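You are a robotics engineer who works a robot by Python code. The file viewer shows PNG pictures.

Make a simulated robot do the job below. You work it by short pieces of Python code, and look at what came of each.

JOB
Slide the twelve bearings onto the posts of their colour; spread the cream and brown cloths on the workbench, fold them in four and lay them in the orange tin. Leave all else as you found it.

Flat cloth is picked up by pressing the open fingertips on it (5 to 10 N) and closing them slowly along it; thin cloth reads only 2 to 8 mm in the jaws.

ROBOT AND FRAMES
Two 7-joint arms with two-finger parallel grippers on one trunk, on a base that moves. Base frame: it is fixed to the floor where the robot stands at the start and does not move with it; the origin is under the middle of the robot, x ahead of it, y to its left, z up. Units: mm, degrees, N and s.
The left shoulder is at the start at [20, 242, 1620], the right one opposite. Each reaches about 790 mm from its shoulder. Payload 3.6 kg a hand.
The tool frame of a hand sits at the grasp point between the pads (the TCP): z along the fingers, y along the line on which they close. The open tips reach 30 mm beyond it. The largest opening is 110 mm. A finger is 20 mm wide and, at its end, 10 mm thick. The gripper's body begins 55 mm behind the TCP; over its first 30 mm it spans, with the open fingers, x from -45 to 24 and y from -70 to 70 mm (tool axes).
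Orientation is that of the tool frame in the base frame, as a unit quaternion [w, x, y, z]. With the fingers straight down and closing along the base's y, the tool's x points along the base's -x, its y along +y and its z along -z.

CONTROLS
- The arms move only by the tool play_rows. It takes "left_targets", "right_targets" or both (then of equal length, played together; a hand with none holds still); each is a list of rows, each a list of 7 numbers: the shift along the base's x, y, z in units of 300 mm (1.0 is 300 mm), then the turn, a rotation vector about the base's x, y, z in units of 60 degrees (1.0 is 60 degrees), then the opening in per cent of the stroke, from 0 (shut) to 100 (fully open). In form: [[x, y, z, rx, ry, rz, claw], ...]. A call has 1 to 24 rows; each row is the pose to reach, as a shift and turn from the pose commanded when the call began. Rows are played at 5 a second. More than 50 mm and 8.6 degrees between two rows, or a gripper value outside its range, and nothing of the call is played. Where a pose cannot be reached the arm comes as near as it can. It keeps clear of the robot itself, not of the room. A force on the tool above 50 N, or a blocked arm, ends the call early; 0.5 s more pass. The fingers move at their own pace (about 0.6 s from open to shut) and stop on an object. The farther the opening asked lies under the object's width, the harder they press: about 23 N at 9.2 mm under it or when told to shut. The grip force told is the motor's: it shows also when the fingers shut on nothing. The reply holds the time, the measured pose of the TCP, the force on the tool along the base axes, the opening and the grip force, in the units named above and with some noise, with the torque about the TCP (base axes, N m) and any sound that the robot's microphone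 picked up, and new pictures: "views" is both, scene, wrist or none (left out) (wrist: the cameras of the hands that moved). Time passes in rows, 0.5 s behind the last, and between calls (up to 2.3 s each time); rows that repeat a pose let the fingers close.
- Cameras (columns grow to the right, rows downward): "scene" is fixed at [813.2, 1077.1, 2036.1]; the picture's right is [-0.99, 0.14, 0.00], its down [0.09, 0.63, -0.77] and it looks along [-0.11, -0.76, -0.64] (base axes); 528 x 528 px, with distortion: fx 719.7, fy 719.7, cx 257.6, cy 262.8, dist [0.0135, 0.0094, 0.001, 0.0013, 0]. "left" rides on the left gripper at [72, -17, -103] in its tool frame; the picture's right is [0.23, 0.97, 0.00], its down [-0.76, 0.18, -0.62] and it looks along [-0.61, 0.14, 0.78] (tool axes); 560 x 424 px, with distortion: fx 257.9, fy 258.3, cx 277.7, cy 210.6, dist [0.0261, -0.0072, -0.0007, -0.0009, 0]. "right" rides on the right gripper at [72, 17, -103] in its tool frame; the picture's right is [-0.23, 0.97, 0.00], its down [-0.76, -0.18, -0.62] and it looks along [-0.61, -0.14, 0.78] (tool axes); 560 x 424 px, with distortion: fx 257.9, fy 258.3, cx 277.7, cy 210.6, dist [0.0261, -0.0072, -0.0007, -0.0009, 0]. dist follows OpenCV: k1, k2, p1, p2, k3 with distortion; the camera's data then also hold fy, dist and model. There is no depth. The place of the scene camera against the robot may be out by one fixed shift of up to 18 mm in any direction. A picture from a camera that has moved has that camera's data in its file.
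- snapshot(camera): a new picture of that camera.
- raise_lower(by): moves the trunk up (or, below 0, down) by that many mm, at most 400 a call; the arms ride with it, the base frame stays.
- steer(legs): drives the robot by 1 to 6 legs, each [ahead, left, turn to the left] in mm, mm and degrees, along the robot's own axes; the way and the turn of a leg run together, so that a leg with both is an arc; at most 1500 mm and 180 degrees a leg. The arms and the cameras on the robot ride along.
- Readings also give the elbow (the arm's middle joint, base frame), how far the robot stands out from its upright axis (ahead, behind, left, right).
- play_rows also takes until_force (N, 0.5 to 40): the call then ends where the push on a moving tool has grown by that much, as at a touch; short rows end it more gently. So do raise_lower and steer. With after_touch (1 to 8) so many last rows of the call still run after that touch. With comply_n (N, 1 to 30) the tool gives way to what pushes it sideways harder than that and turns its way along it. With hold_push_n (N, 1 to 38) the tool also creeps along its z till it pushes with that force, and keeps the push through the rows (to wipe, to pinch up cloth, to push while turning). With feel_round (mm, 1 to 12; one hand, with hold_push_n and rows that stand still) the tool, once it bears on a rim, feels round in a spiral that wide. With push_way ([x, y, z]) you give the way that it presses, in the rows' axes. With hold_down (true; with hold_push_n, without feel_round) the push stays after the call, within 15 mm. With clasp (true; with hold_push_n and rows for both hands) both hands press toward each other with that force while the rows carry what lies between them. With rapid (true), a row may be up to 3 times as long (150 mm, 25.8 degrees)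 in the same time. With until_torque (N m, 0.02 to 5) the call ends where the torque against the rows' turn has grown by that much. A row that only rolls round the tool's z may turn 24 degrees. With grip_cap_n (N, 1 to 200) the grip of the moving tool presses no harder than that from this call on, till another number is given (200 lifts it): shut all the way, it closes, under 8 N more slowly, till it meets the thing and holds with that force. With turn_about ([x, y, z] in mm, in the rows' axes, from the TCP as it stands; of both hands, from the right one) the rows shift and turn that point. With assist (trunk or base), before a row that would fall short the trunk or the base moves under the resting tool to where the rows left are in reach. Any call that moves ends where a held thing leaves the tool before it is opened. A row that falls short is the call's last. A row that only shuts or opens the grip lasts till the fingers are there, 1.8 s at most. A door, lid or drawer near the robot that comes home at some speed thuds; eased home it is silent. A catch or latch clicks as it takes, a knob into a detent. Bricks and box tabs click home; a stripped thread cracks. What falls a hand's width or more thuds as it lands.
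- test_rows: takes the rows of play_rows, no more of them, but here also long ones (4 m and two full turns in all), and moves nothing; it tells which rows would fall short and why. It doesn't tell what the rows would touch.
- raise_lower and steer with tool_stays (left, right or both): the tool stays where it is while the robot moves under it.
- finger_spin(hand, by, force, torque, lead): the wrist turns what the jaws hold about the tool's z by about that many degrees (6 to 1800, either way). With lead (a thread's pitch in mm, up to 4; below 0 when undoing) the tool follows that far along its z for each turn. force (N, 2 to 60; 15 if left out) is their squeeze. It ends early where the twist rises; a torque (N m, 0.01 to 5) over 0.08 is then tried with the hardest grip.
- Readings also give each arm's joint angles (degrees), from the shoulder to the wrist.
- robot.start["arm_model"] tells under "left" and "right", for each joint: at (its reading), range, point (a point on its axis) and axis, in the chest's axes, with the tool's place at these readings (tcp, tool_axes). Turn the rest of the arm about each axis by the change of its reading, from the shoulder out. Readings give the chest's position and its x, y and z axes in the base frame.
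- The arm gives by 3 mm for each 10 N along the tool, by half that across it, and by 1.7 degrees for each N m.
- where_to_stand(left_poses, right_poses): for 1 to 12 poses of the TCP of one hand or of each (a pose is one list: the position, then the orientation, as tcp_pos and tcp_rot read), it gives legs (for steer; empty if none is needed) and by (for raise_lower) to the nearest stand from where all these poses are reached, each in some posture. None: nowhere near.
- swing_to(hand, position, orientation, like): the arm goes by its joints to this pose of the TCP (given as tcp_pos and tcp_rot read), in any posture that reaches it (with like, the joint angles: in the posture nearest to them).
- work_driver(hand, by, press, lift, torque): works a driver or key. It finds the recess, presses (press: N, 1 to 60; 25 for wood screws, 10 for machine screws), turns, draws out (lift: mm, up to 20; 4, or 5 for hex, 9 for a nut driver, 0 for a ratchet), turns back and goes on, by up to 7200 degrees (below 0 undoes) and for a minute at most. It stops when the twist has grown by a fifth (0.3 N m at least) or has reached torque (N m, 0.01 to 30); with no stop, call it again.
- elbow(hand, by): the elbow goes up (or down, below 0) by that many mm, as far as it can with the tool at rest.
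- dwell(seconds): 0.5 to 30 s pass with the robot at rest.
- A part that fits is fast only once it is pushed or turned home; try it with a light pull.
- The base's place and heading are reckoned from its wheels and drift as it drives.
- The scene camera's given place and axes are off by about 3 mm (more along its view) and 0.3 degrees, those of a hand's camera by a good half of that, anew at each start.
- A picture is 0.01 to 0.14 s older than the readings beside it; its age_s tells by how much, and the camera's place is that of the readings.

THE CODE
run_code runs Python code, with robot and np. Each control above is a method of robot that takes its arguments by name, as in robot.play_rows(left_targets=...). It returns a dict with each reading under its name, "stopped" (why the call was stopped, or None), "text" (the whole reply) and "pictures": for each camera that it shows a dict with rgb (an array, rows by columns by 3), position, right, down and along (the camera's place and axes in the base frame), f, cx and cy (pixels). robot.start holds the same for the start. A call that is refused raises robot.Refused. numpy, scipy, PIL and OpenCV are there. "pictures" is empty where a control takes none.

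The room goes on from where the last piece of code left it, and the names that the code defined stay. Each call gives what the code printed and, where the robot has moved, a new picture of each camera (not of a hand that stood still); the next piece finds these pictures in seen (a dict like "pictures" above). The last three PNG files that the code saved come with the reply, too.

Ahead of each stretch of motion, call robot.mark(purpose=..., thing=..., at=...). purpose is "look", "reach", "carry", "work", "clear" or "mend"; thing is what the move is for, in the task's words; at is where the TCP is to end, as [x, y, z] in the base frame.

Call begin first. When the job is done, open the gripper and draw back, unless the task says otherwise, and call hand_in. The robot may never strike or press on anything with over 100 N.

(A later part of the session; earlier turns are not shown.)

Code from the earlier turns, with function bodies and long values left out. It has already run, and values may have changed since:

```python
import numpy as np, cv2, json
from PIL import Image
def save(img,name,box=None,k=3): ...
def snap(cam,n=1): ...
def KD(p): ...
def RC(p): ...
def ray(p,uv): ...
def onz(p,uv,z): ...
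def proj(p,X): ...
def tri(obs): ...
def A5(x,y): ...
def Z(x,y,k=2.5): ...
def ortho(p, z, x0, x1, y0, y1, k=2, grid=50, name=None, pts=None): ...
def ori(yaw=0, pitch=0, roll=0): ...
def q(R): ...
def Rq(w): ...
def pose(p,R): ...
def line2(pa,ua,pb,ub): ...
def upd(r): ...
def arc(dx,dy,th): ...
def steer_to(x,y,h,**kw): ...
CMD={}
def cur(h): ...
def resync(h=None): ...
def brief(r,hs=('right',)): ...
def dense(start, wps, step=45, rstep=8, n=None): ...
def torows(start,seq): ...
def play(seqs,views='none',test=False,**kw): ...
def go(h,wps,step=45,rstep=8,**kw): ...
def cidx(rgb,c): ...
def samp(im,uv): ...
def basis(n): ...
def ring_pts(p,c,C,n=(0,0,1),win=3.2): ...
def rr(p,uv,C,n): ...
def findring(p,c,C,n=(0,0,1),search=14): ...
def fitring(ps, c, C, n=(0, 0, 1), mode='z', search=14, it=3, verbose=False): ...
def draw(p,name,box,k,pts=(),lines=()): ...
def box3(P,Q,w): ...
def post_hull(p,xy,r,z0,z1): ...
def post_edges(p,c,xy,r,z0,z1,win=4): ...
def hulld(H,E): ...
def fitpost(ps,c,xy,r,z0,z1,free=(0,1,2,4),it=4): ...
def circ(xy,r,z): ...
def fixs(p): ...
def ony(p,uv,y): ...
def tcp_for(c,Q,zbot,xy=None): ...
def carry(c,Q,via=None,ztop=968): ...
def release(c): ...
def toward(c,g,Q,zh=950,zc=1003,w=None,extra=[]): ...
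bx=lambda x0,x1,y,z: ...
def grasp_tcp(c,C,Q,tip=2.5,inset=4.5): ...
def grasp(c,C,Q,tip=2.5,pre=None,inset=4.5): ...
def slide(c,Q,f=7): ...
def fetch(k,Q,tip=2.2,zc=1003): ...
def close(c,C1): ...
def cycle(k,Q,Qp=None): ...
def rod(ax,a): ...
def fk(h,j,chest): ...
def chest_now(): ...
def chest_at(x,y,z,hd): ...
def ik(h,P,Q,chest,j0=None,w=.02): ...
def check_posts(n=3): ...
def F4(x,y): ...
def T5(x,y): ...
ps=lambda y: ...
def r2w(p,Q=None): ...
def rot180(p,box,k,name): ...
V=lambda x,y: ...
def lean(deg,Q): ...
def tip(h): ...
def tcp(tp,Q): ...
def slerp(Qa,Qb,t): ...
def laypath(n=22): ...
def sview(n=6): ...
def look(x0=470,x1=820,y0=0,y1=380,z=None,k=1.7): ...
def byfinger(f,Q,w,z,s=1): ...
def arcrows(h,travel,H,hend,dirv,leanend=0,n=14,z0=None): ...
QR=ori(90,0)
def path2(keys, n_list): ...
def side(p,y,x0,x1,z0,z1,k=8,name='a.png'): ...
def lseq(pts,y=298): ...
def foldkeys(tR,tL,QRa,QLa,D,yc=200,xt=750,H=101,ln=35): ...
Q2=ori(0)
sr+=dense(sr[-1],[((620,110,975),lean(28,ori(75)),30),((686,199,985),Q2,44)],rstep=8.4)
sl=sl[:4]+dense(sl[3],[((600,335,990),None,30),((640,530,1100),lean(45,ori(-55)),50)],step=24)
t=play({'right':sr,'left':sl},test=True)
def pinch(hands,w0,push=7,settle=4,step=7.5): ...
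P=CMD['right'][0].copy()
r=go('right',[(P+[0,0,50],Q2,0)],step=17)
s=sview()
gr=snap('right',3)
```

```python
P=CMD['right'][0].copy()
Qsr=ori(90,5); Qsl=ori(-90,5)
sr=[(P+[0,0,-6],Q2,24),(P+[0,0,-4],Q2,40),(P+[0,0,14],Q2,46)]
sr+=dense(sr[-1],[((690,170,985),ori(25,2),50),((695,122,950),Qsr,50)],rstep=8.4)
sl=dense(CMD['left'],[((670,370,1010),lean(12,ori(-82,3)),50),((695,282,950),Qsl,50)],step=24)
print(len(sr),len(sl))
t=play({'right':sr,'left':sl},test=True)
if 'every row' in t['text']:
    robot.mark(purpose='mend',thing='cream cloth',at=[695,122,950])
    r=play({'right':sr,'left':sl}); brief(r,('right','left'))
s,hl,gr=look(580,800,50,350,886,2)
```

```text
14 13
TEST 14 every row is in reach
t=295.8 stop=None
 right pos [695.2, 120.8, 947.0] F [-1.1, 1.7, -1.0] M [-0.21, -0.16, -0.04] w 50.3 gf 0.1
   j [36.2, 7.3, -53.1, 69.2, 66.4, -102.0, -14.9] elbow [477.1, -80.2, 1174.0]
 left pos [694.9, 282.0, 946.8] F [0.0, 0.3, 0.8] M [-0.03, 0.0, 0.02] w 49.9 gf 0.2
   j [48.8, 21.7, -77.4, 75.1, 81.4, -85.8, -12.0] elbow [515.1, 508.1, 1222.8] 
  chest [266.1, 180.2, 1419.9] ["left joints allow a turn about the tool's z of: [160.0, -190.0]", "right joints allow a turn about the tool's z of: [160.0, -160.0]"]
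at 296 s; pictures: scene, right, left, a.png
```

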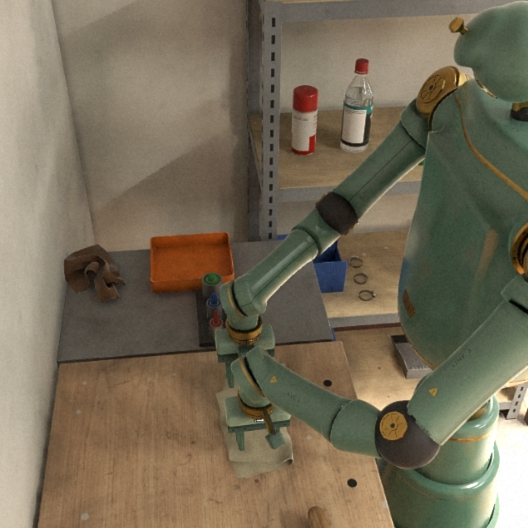

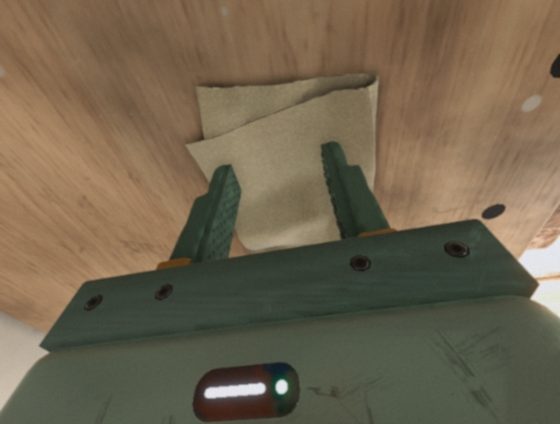

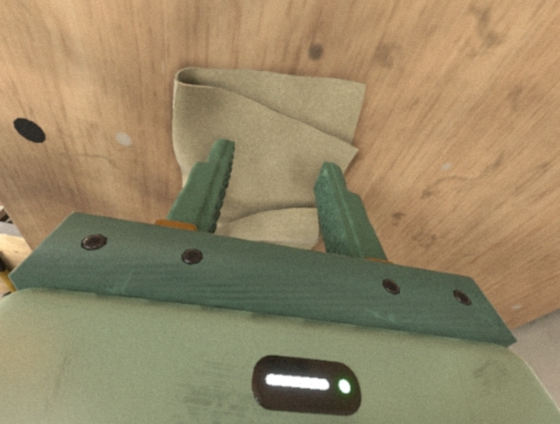

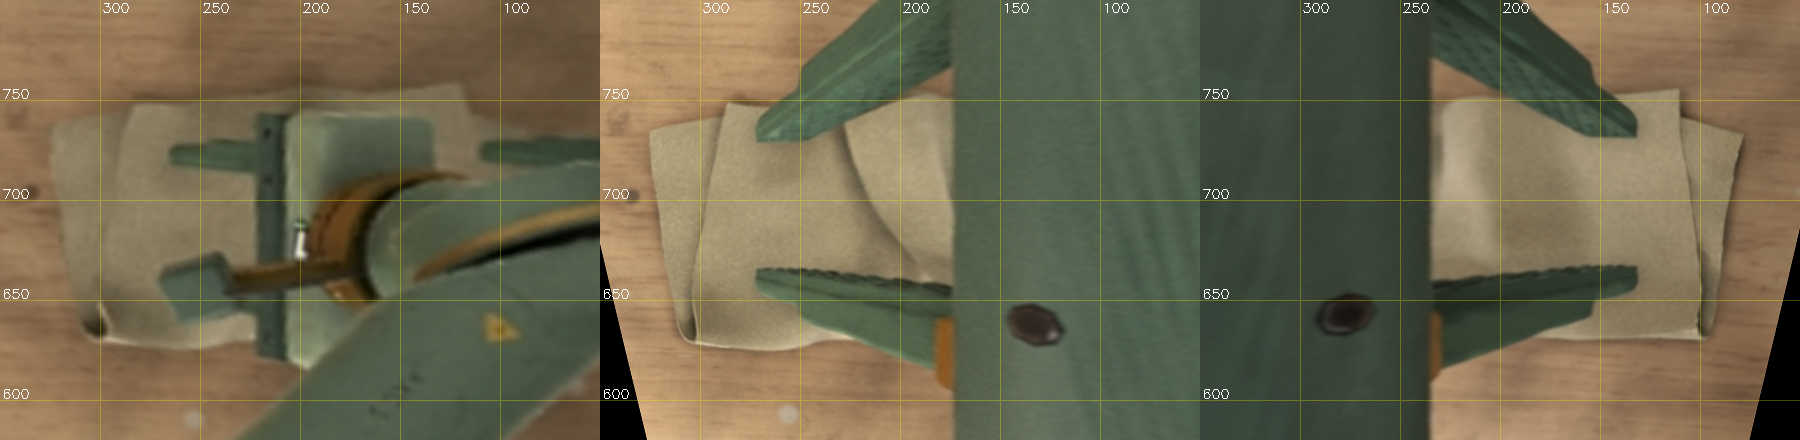

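```python
PR=np.array([695,122,914.]); PL=np.array([695,278,914.])
robot.mark(purpose='mend',thing='cream cloth',at=[695,85,912])
r=play({'right':dense(CMD['right'],[(PR+[0,0,8],Qsr,50),(PR,Qsr,50)]),'left':dense(CMD['left'],[(PL+[0,0,8],Qsl,50),(PL,Qsl,50)])})
n=6
r=play({'right':[(PR,Qsr,50)]*3+[(PR+[0,-36*i/n,0],Qsr,50) for i in range(1,n+1)],'left':[(PL,Qsl,50)]*3+[(PL+[0,36*i/n,0],Qsl,50) for i in range(1,n+1)]},hold_push_n=4)
brief(r,('right','left'))
s,hl,gr=look(580,800,50,350,886,2)
```

```text
t=298.8 stop=None
 right pos [694.9, 87.5, 913.8] F [0.0, 5.9, 6.0] M [-0.12, -0.12, -0.09] w 50.3 gf 0.1
   j [34.2, 10.4, -52.8, 65.9, 63.9, -93.7, -22.6] elbow [468.0, -97.0, 1169.0]
 left pos [694.7, 312.3, 913.6] F [-0.7, -2.8, 6.3] M [-0.05, -0.12, -0.01] w 49.5 gf 0.2
   j [45.7, 23.2, -76.6, 70.3, 78.7, -79.4, -20.0] elbow [502.9, 515.9, 1212.9] 
  chest [264.9, 179.9, 1420.0] ["left joints allow a turn about the tool's z of: [150.0, -220.0]", "right joints allow a turn about the tool's z of: [190.0, -150.0]"]
at 299 s; pictures: scene, right, left, a.png
```

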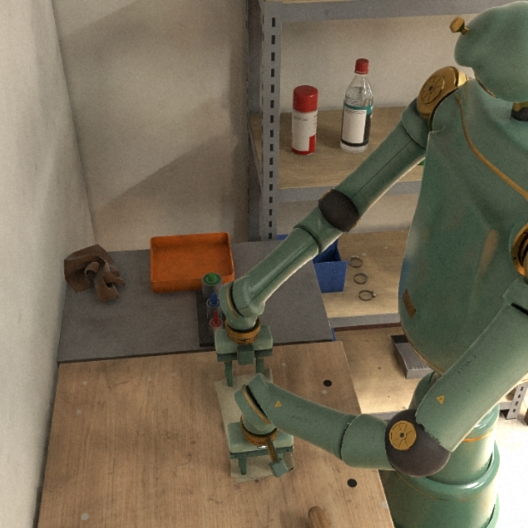

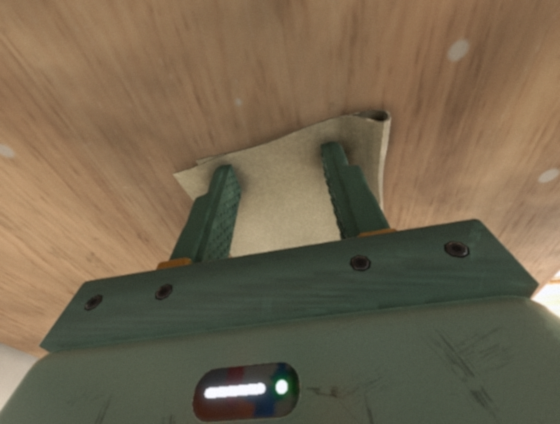

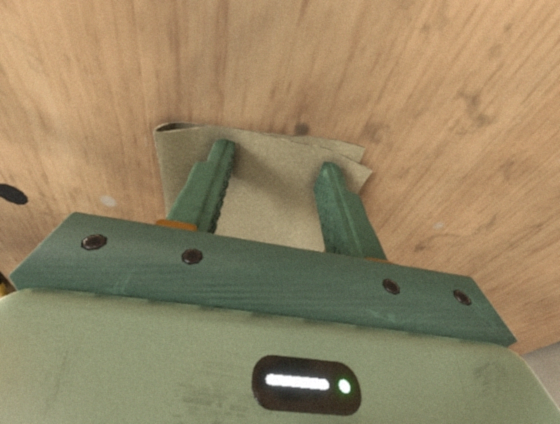

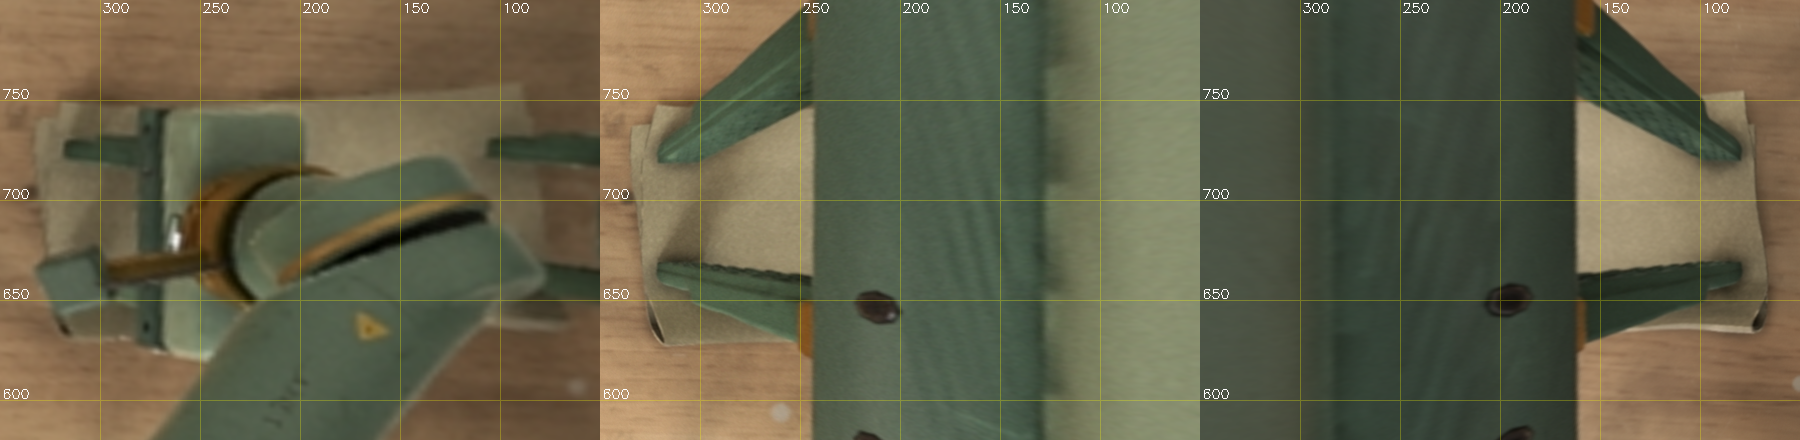

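```python
PR=CMD['right'][0].copy(); PL=CMD['left'][0].copy(); CMD['right'][2]=CMD['left'][2]=50
n=5
robot.mark(purpose='work',thing='cream cloth',at=list(PR+[-22,0,0]))
r=play({'right':[(PR+[-22*i/n,0,0],Qsr,50) for i in range(1,n+1)],'left':[(PL+[-16*i/n,0,0],Qsl,50) for i in range(1,n+1)]},hold_push_n=4)
brief(r,('right','left'))
s,hl,gr=look(580,800,50,350,886,2)
```

```text
t=300.2 stop=None
 right pos [674.1, 85.9, 914.0] F [0.7, 3.1, 4.6] M [-0.16, -0.23, -0.06] w 50.3 gf 0.0
   j [31.3, 12.8, -53.1, 72.2, 64.1, -95.8, -19.2] elbow [454.1, -110.0, 1160.9]
 left pos [679.9, 313.0, 913.5] F [0.6, -1.5, 4.5] M [-0.01, -0.15, -0.02] w 49.9 gf 0.3
   j [44.7, 25.0, -77.3, 74.7, 77.5, -80.5, -16.2] elbow [497.2, 524.9, 1211.0] 
  chest [265.7, 179.8, 1419.9] ["left joints allow a turn about the tool's z of: [150.0, -190.0]", "right joints allow a turn about the tool's z of: [170.0, -160.0]"]
at 300 s; pictures: scene, right, left, a.png
```

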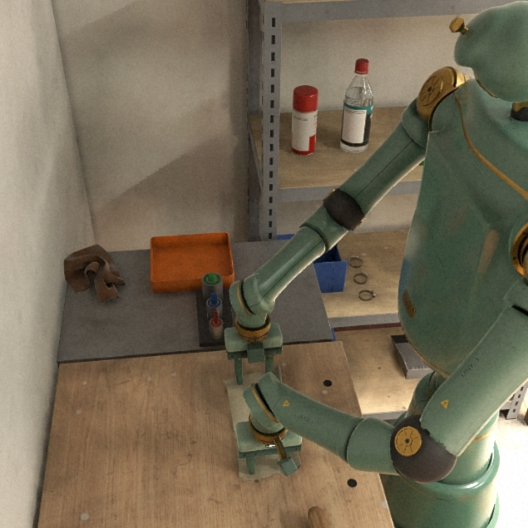

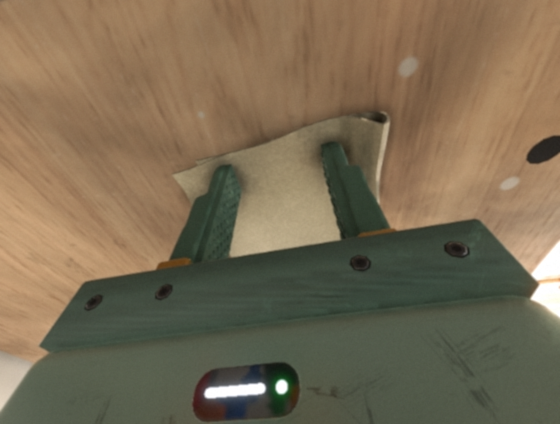

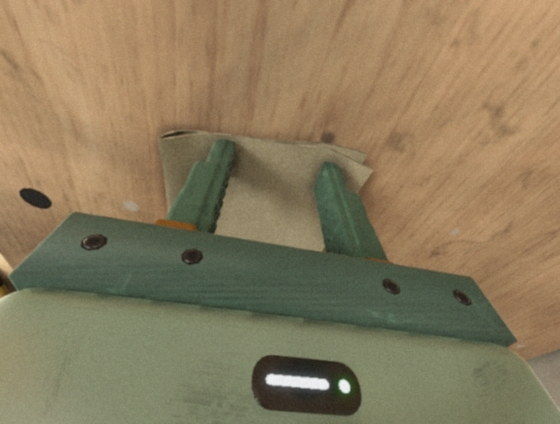

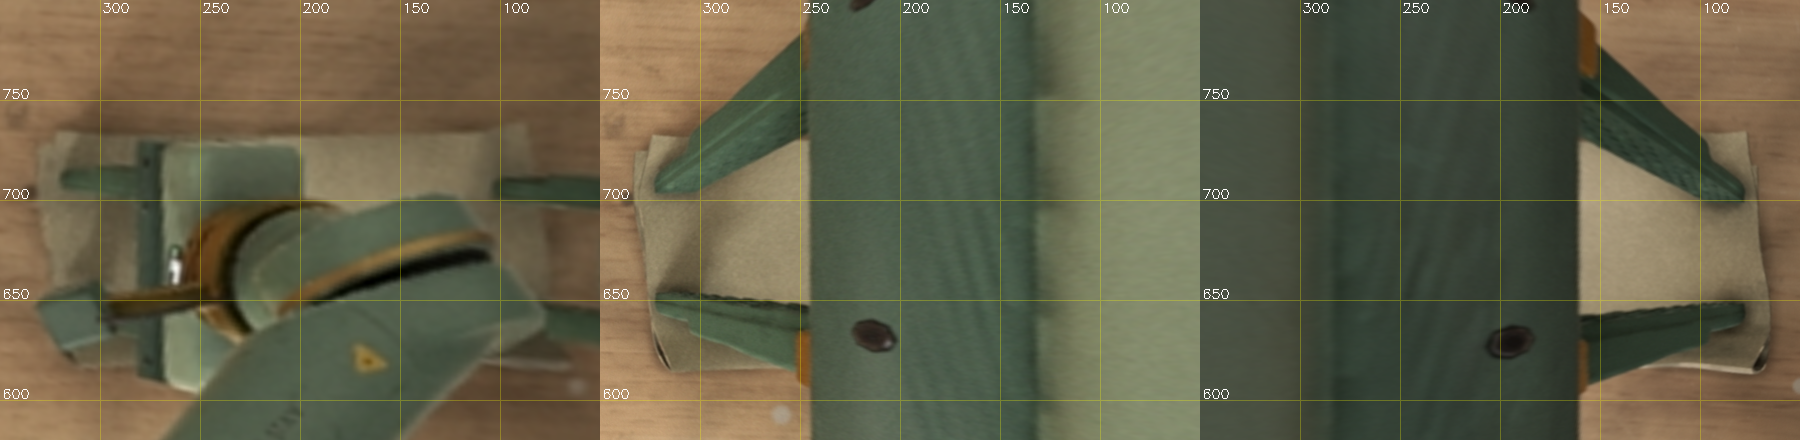

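```python
PR=CMD['right'][0].copy(); PL=CMD['left'][0].copy(); CMD['right'][2]=CMD['left'][2]=50
sr=dense(CMD['right'],[(PR+[0,0,16],None,50),(PR+[0,25,45],ori(72,4),58),((671,198,975),Q2,78)],rstep=8.4)
sl=dense(CMD['left'],[(PL+[0,0,16],None,50),(PL+[-5,25,70],None,50),((640,530,1100),lean(45,ori(-55)),50)],step=30)
print(len(sr),len(sl))
t=play({'right':sr,'left':sl},test=True)
if 'every row' in t['text']:
    robot.mark(purpose='reach',thing='cream cloth',at=[671,198,914])
    r=play({'right':sr,'left':sl}); brief(r,('right','left'))
s=sview(); gr=snap('right',3)
Image.fromarray(np.hstack([ortho(q_,886,570,780,50,350,3,20) for q_ in(s,gr)])).save('a.png')
```

```text
13 11
TEST 13 every row is in reach
t=303.4 stop=None
 right pos [669.5, 197.2, 972.4] F [-0.2, 0.8, -0.6] M [-0.1, -0.03, -0.03] w 78.8 gf 0.2
   j [29.4, -10.4, -40.4, 67.5, 50.8, -117.8, 80.7] elbow [448.0, 11.1, 1162.8]
 left pos [639.1, 530.6, 1098.9] F [0.3, 0.5, 0.5] M [-0.06, 0.06, -0.03] w 49.9 gf 0.0
   j [23.7, 81.3, -61.5, 130.4, 23.3, -57.7, 41.3] elbow [330.9, 724.9, 1358.1] 
  chest [266.0, 179.7, 1419.8] ["left joints allow a turn about the tool's z of: [220.0, -220.0]", "right joints allow a turn about the tool's z of: [0.0, -260.0]"]
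at 303 s; pictures: scene, right, left, a.png
```

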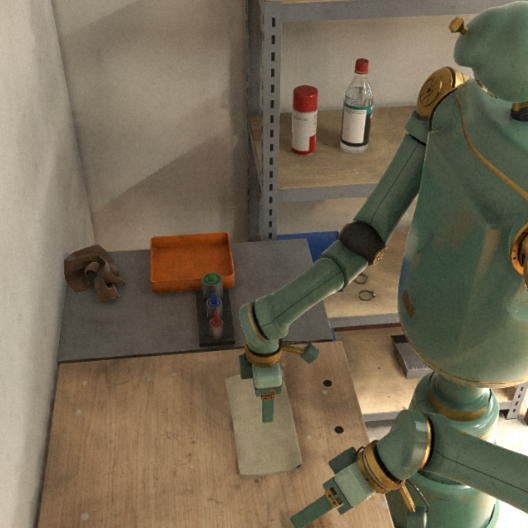

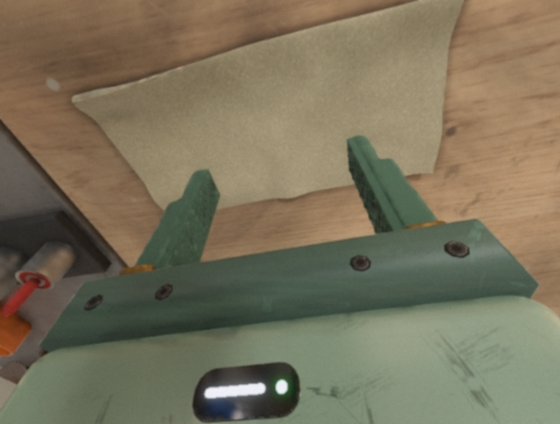

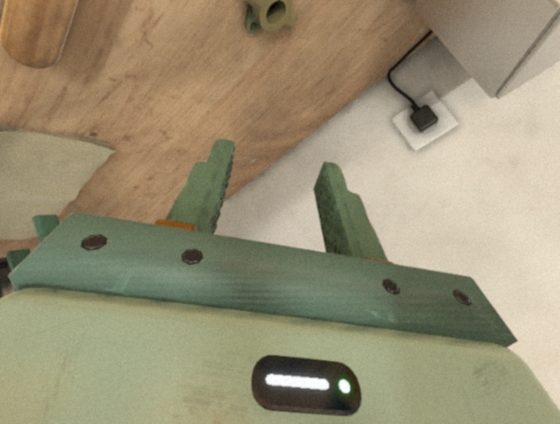

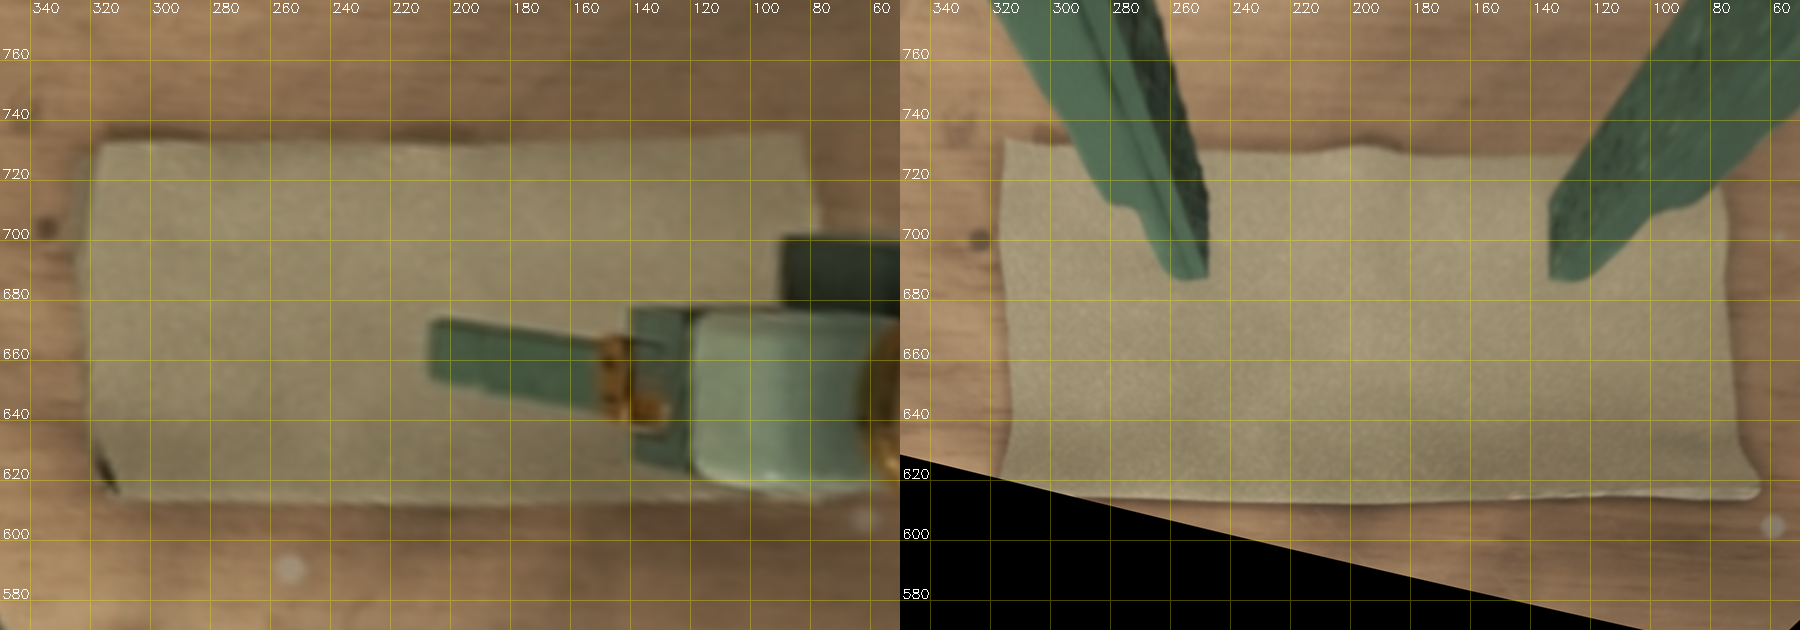

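```python
robot.mark(purpose='reach',thing='cream cloth',at=[671,196,912])
r=pinch({'right':(np.array([671,196.5,916.]),Q2,(0,0,0))},78,push=10,settle=5,step=8)
s=sview(); gr=snap('right',3)
Image.fromarray(np.hstack([ortho(q_,886,570,780,50,350,3,20) for q_ in(s,gr)])).save('a.png')
```

```text
t=313.7 stop=None
 right pos [670.3, 195.8, 911.8] F [-0.1, 0.5, 7.7] M [-0.13, -0.11, -0.02] w 5.1 gf 4.4
   j [31.3, -10.6, -44.4, 53.0, 44.8, -98.7, 71.2] elbow [455.3, 13.9, 1168.9] 
  chest [265.2, 179.9, 1419.8] ["right joints allow a turn about the tool's z of: [10.0, -250.0]"]
at 314 s; pictures: scene, right, a.png
```

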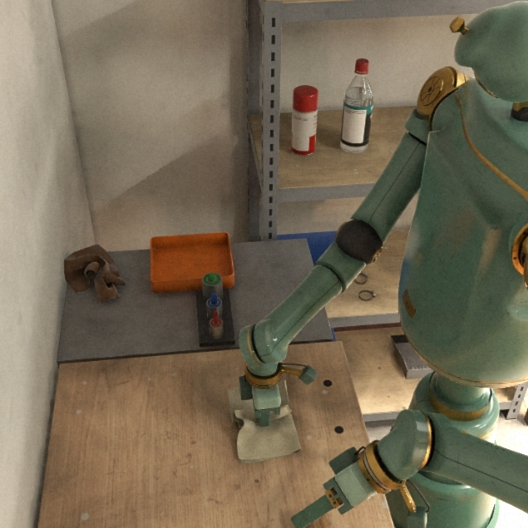

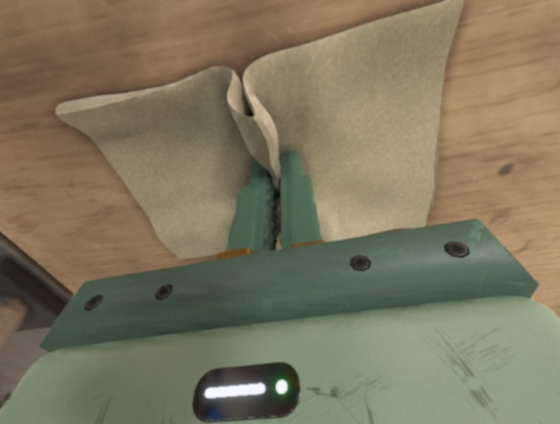

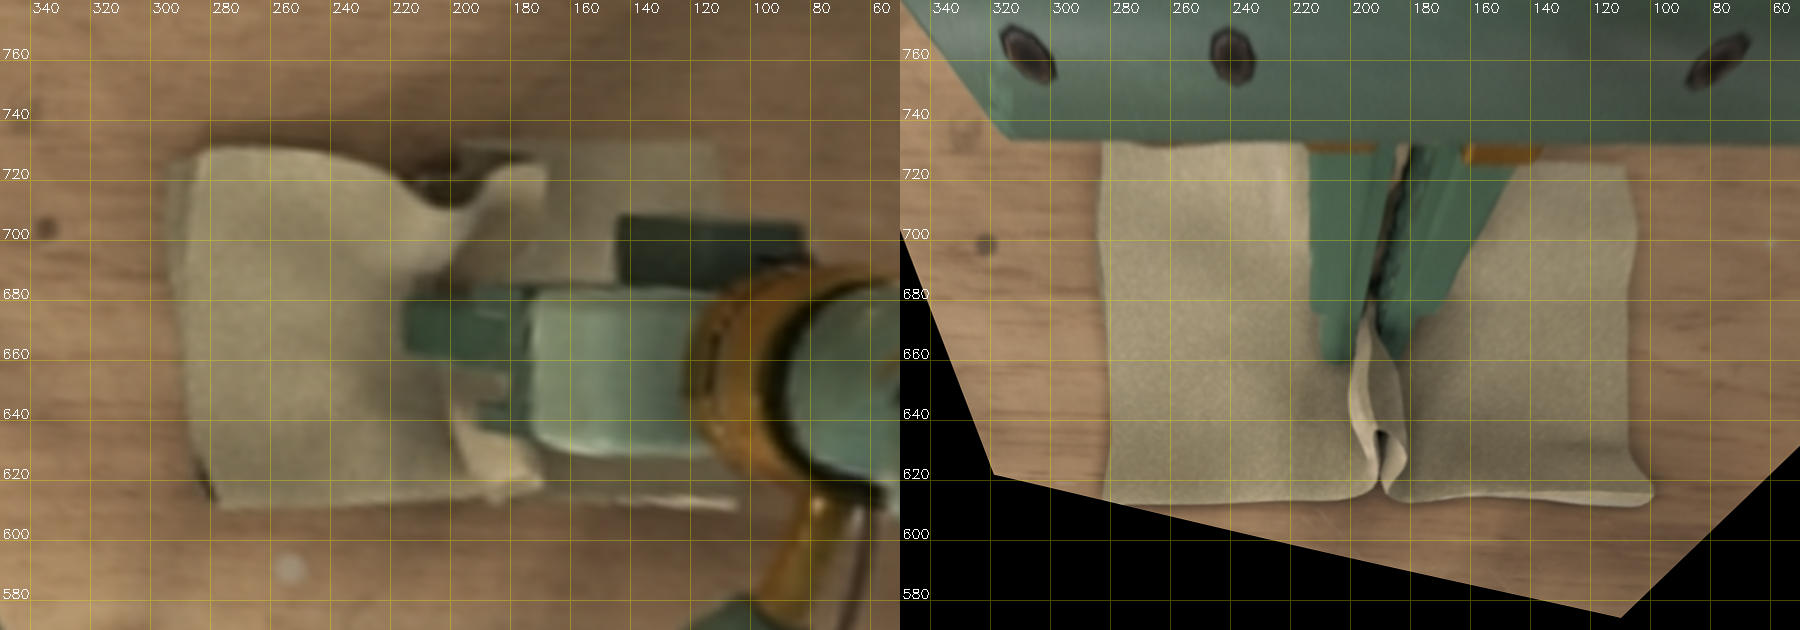

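```python
P=CMD['right'][0].copy()
robot.mark(purpose='work',thing='cream cloth',at=list(P+[0,0,112]))
r=go('right',[(P+[0,0,10],Q2,0),(P+[0,0,112],Q2,0)],step=22); brief(r)
s=sview(); gr=snap('right',3); hl=snap('left',3)
a=np.array(Image.fromarray(s['rgb']).crop((190,320,340,470)).resize((750,750),Image.BICUBIC))
b=np.array(Image.fromarray(gr['rgb']).crop((150,20,400,270)).resize((750,750),Image.BICUBIC).rotate(180))
Image.fromarray(np.hstack([a,b])).save('a.png')
```

```text
t=315.5 stop=None
 right pos [670.0, 194.8, 1020.5] F [-0.5, 0.9, -0.8] M [-0.12, -0.08, -0.03] w 4.7 gf 2.3
   j [29.6, -10.8, -38.3, 76.2, 58.6, -132.6, 89.7] elbow [449.0, 13.0, 1163.9] 
  chest [266.2, 179.9, 1419.4] ["right joints allow a turn about the tool's z of: [0.0, -270.0]"]
at 317 s; pictures: scene, right, a.png
```

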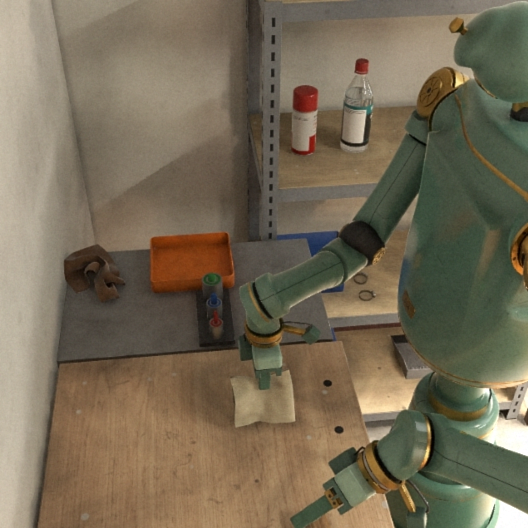

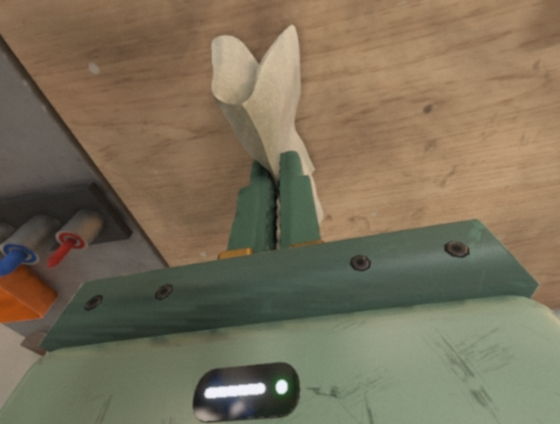

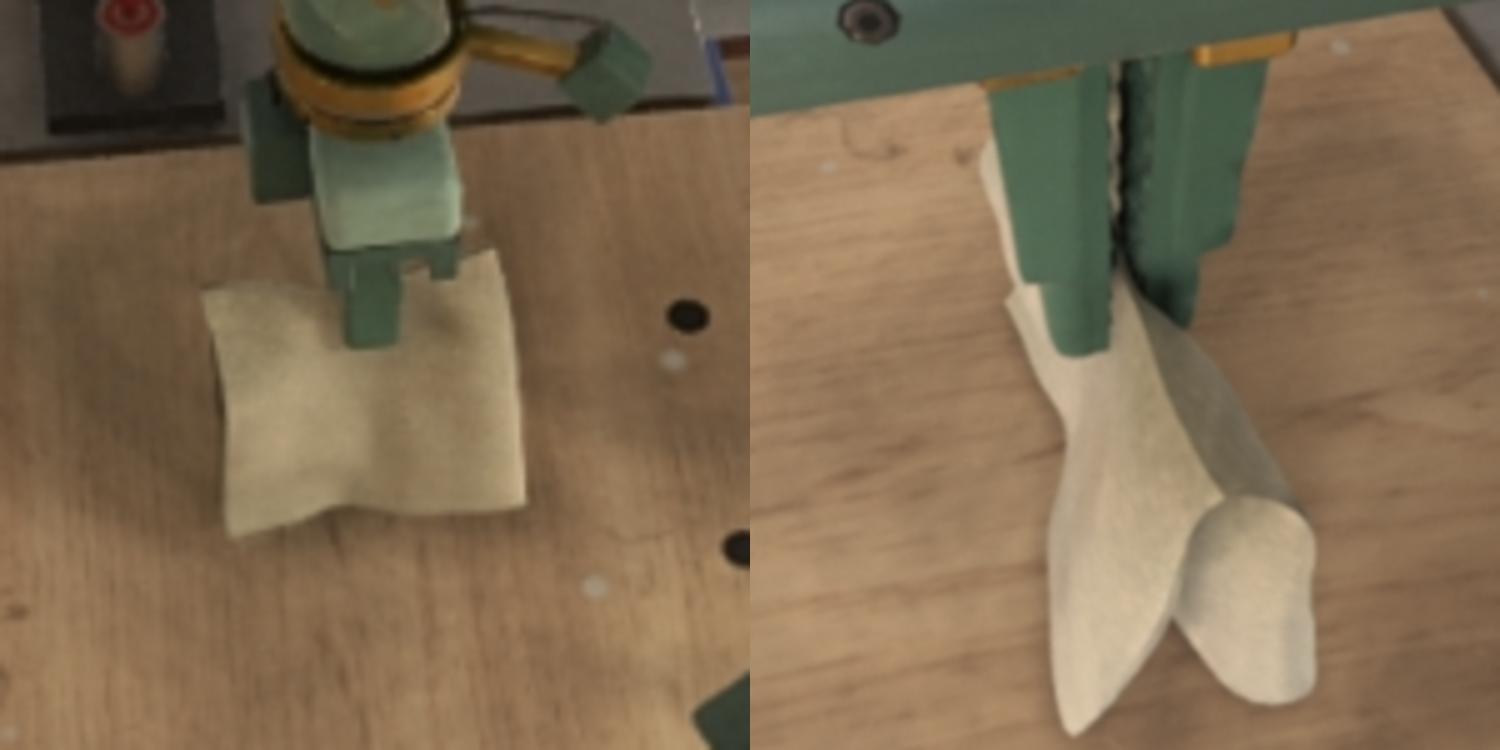

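```python
Qt=lean(15,QR)
seq=dense(CMD['right'],[((690,140,1095),ori(14),0),((770,-40,1125),lean(6,ori(50)),0),((815,-205,1115),lean(12,ori(80)),0),((824,-290,1062),Qt,0)],step=38)
Qe=lean(38,QR)
lay=[(tcp((832,-290,972),lean(24,QR)),lean(24,QR),0),(tcp((752,-290,894),Qe),Qe,0)]
t=play({'right':seq+dense(seq[-1],lay)},test=True)
if 'every row' in t['text']:
    robot.mark(purpose='carry',thing='cream cloth',at=list(lay[-1][0]))
    r=play({'right':seq}); brief(r)
s=sview(); gr=snap('right',3)
Image.fromarray(np.hstack([ortho(q_,920,650,920,-420,-160,3,20) for q_ in(s,gr)])).save('a.png')
```

```text
TEST 22 every row is in reach
t=320.6 stop=None
 right pos [822.8, -290.4, 1058.7] F [-1.3, 1.5, -1.1] M [-0.19, -0.2, -0.1] w 4.7 gf 2.4
   j [47.0, 35.0, -22.7, 50.4, 69.1, -91.2, -70.1] elbow [489.0, -234.1, 1256.0] 
  chest [265.8, 180.0, 1419.4] ["right joints allow a turn about the tool's z of: [290.0, -100.0]"]
at 322 s; pictures: scene, right, a.png
```

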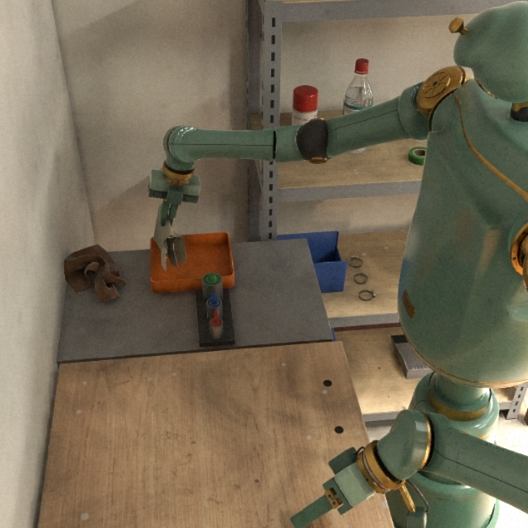

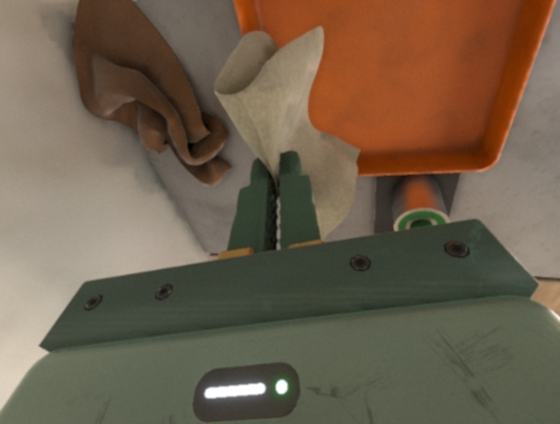

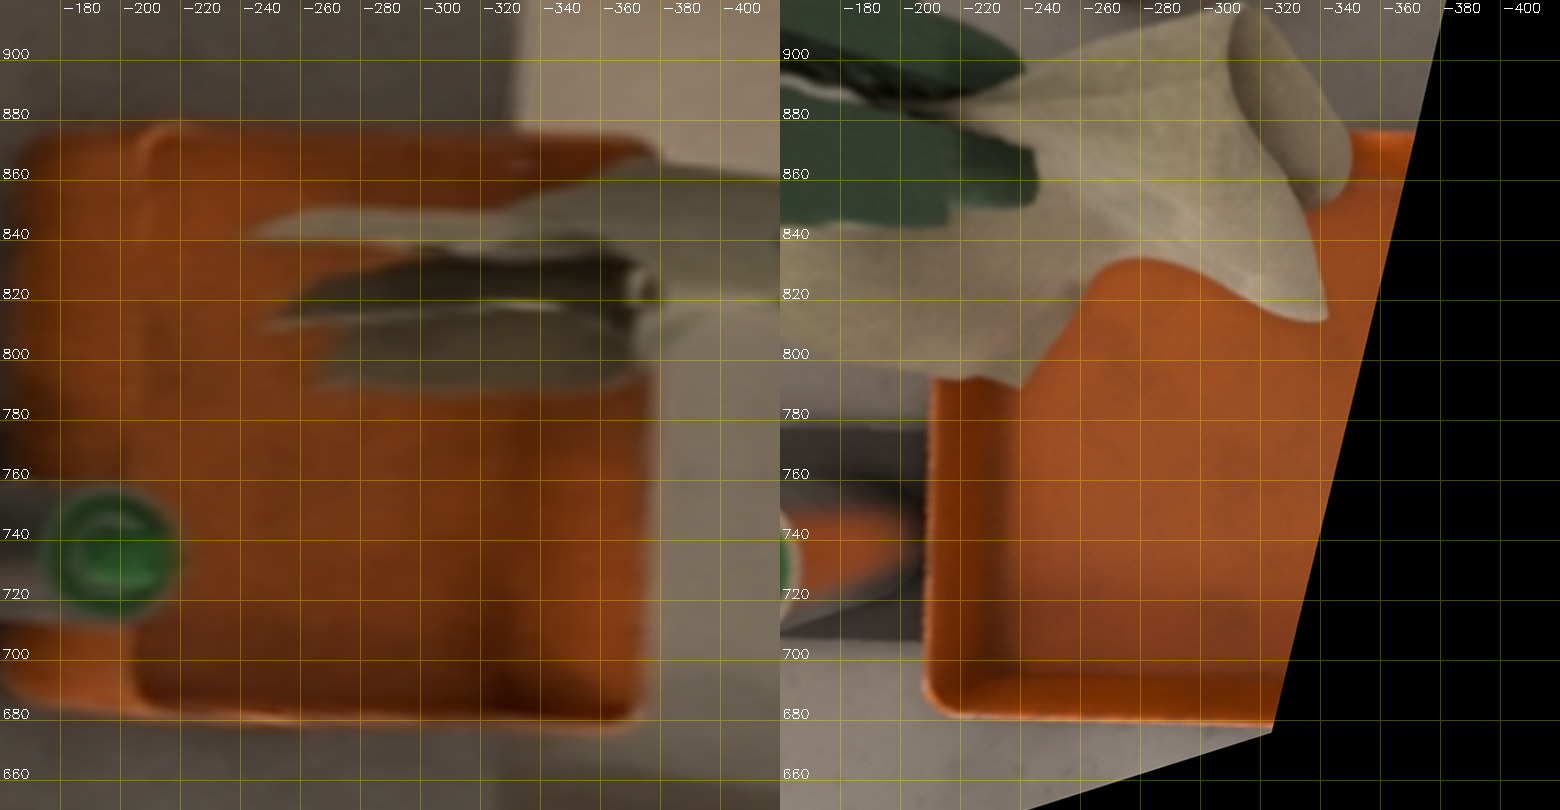

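```python
gB1=snap('right',6); gr=gB1; s=sview(10)
a=np.array(Image.fromarray(s['rgb']).crop((135,185,225,285)).resize((900,1000),Image.BICUBIC))
b=np.array(Image.fromarray(gr['rgb']).crop((180,10,396,250)).resize((900,1000),Image.BICUBIC))
Image.fromarray(np.hstack([a,b])).save('a.png'); print(gr['position'])
```

```text
[ 778.9 -362.3 1153.5]
at 322 s; pictures: a.png
```

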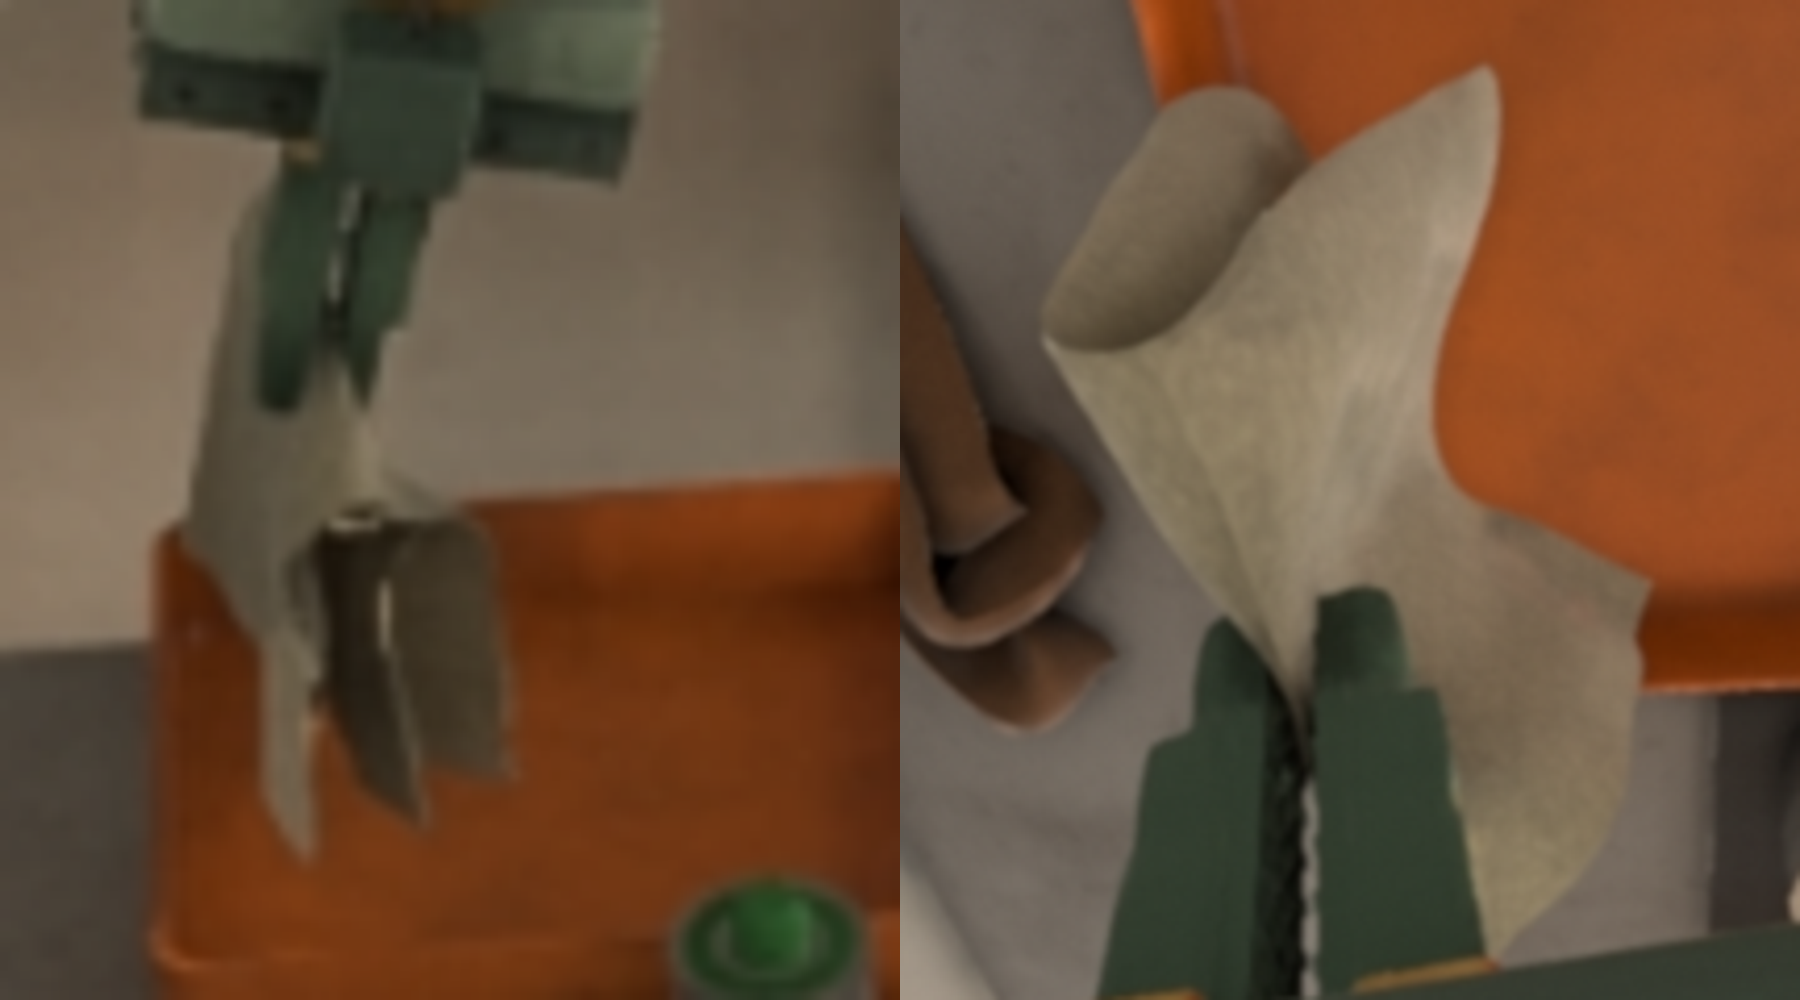

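```python
def rk(x,y,z,ln,w=0,Q0=QR): Q=lean(ln,Q0); return (tcp((x,y,z),Q),Q,w)
seq=dense(CMD['right'],[rk(837,-290,1000,16),rk(828,-290,980,19),rk(790,-290,940,28),rk(758,-290,905,31),rk(735,-290,893,29)],step=17)
t=play({'right':seq},test=True)
if 'every row' in t['text']:
    robot.mark(purpose='carry',thing='cream cloth',at=list(seq[-1][0]))
    r=play({'right':seq}); brief(r)
s=sview(); gr=snap('right',3)
Image.fromarray(np.hstack([ortho(q_,890,650,920,-420,-160,3,20) for q_ in(s,gr)])).save('a.png')
```

```text
TEST 13 every row is in reach
t=325.1 stop=None
 right pos [720.8, -290.5, 919.2] F [-0.2, 2.1, 6.4] M [-0.23, -0.33, -0.15] w 5.5 gf 5.0
   j [13.0, 40.8, -18.4, 67.3, 59.8, -50.6, -79.8] elbow [359.1, -260.0, 1187.8] 
  chest [265.0, 180.3, 1419.8] ["right joints allow a turn about the tool's z of: [360.0, -100.0]"]
at 325 s; pictures: scene, right, a.png
```

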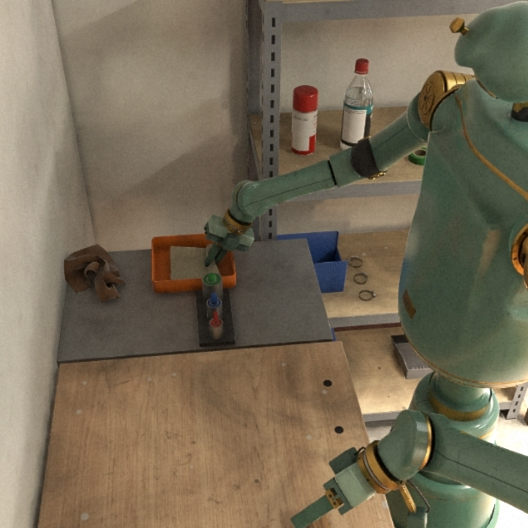

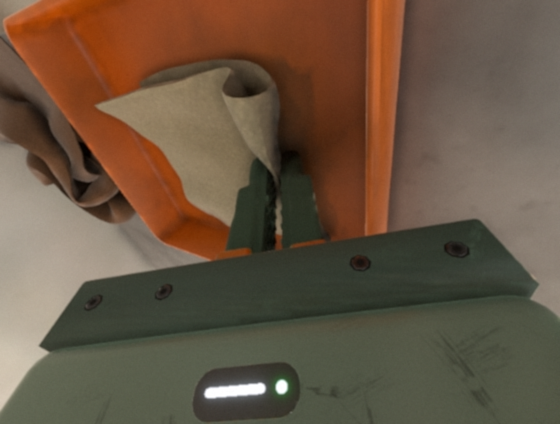

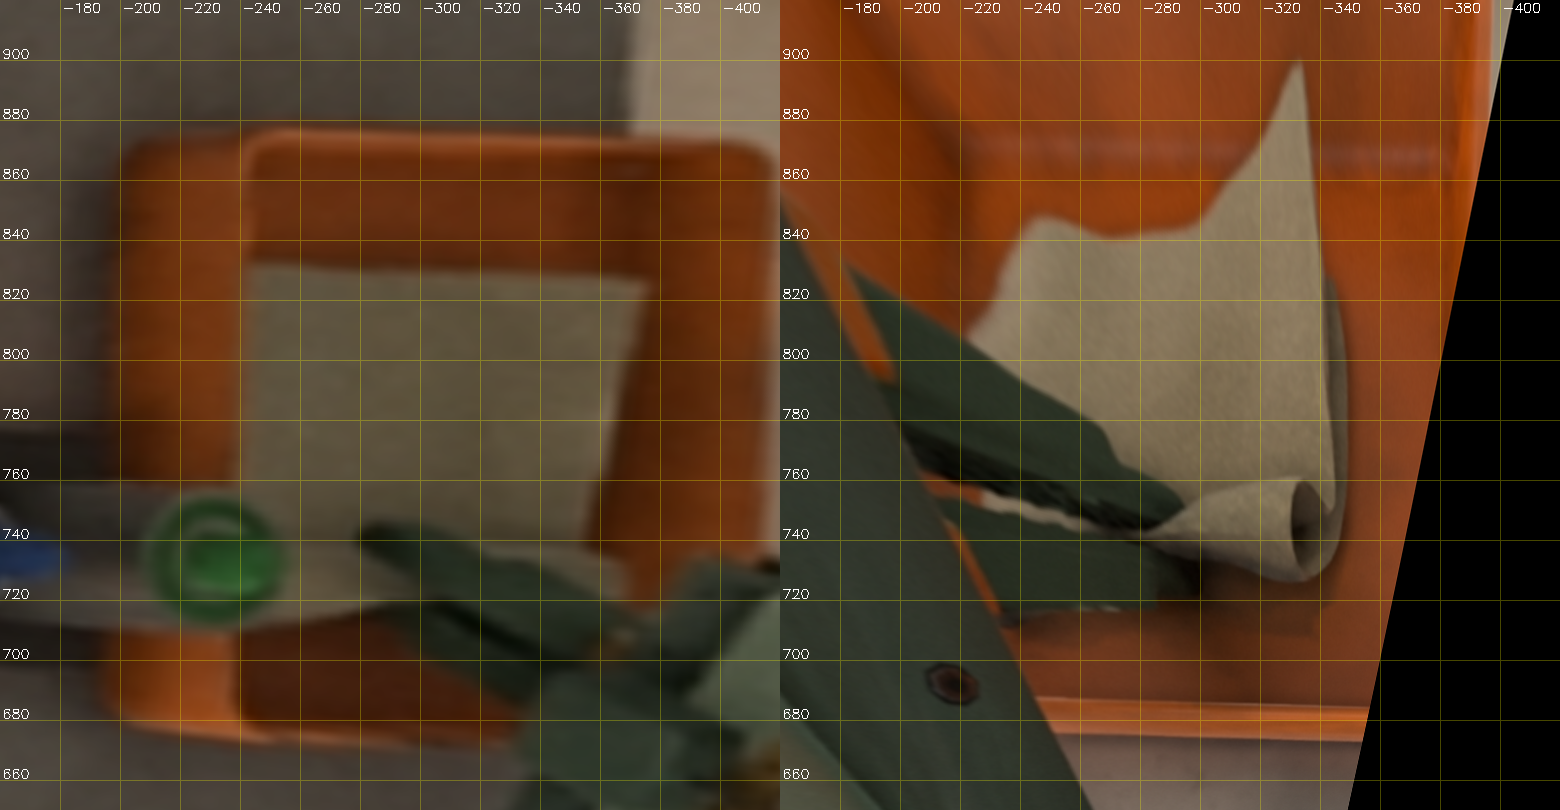

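```python
P,Q,_=CMD['right']
a_=np.radians(29); ax=np.array([np.sin(a_),0,-np.cos(a_)]); up_=np.array([np.cos(a_),0,np.sin(a_)])
seq=[(P+[0,0,3]+up_*2,Q,20),(P+[0,0,3]+up_*5,Q,20),(P+[0,0,3]+up_*4-ax*10,Q,20),(P+[0,0,3]+up_*2-ax*24,Q,20),(P+[0,0,3]-ax*42,Q,20)]
seq+=dense(seq[-1],[rk(722,-285,985,18,20)],step=28)
robot.mark(purpose='clear',thing='cream cloth',at=list(seq[-1][0]))
r=play({'right':seq}); brief(r)
s=sview(); gr=snap('right',3)
Image.fromarray(np.hstack([ortho(q_,893,650,920,-420,-160,3,20) for q_ in(s,gr)])).save('a.png')
```

```text
t=327.1 stop=None
 right pos [711.8, -286.0, 1009.4] F [-1.2, 1.9, -0.8] M [-0.23, -0.2, -0.13] w 19.5 gf 0.2
   j [16.5, 49.5, -18.6, 83.4, 72.1, -81.2, -59.5] elbow [364.0, -294.0, 1224.3] 
  chest [266.1, 180.0, 1418.9] ["right joints allow a turn about the tool's z of: [350.0, -110.0]"]
at 327 s; pictures: scene, right, a.png
```

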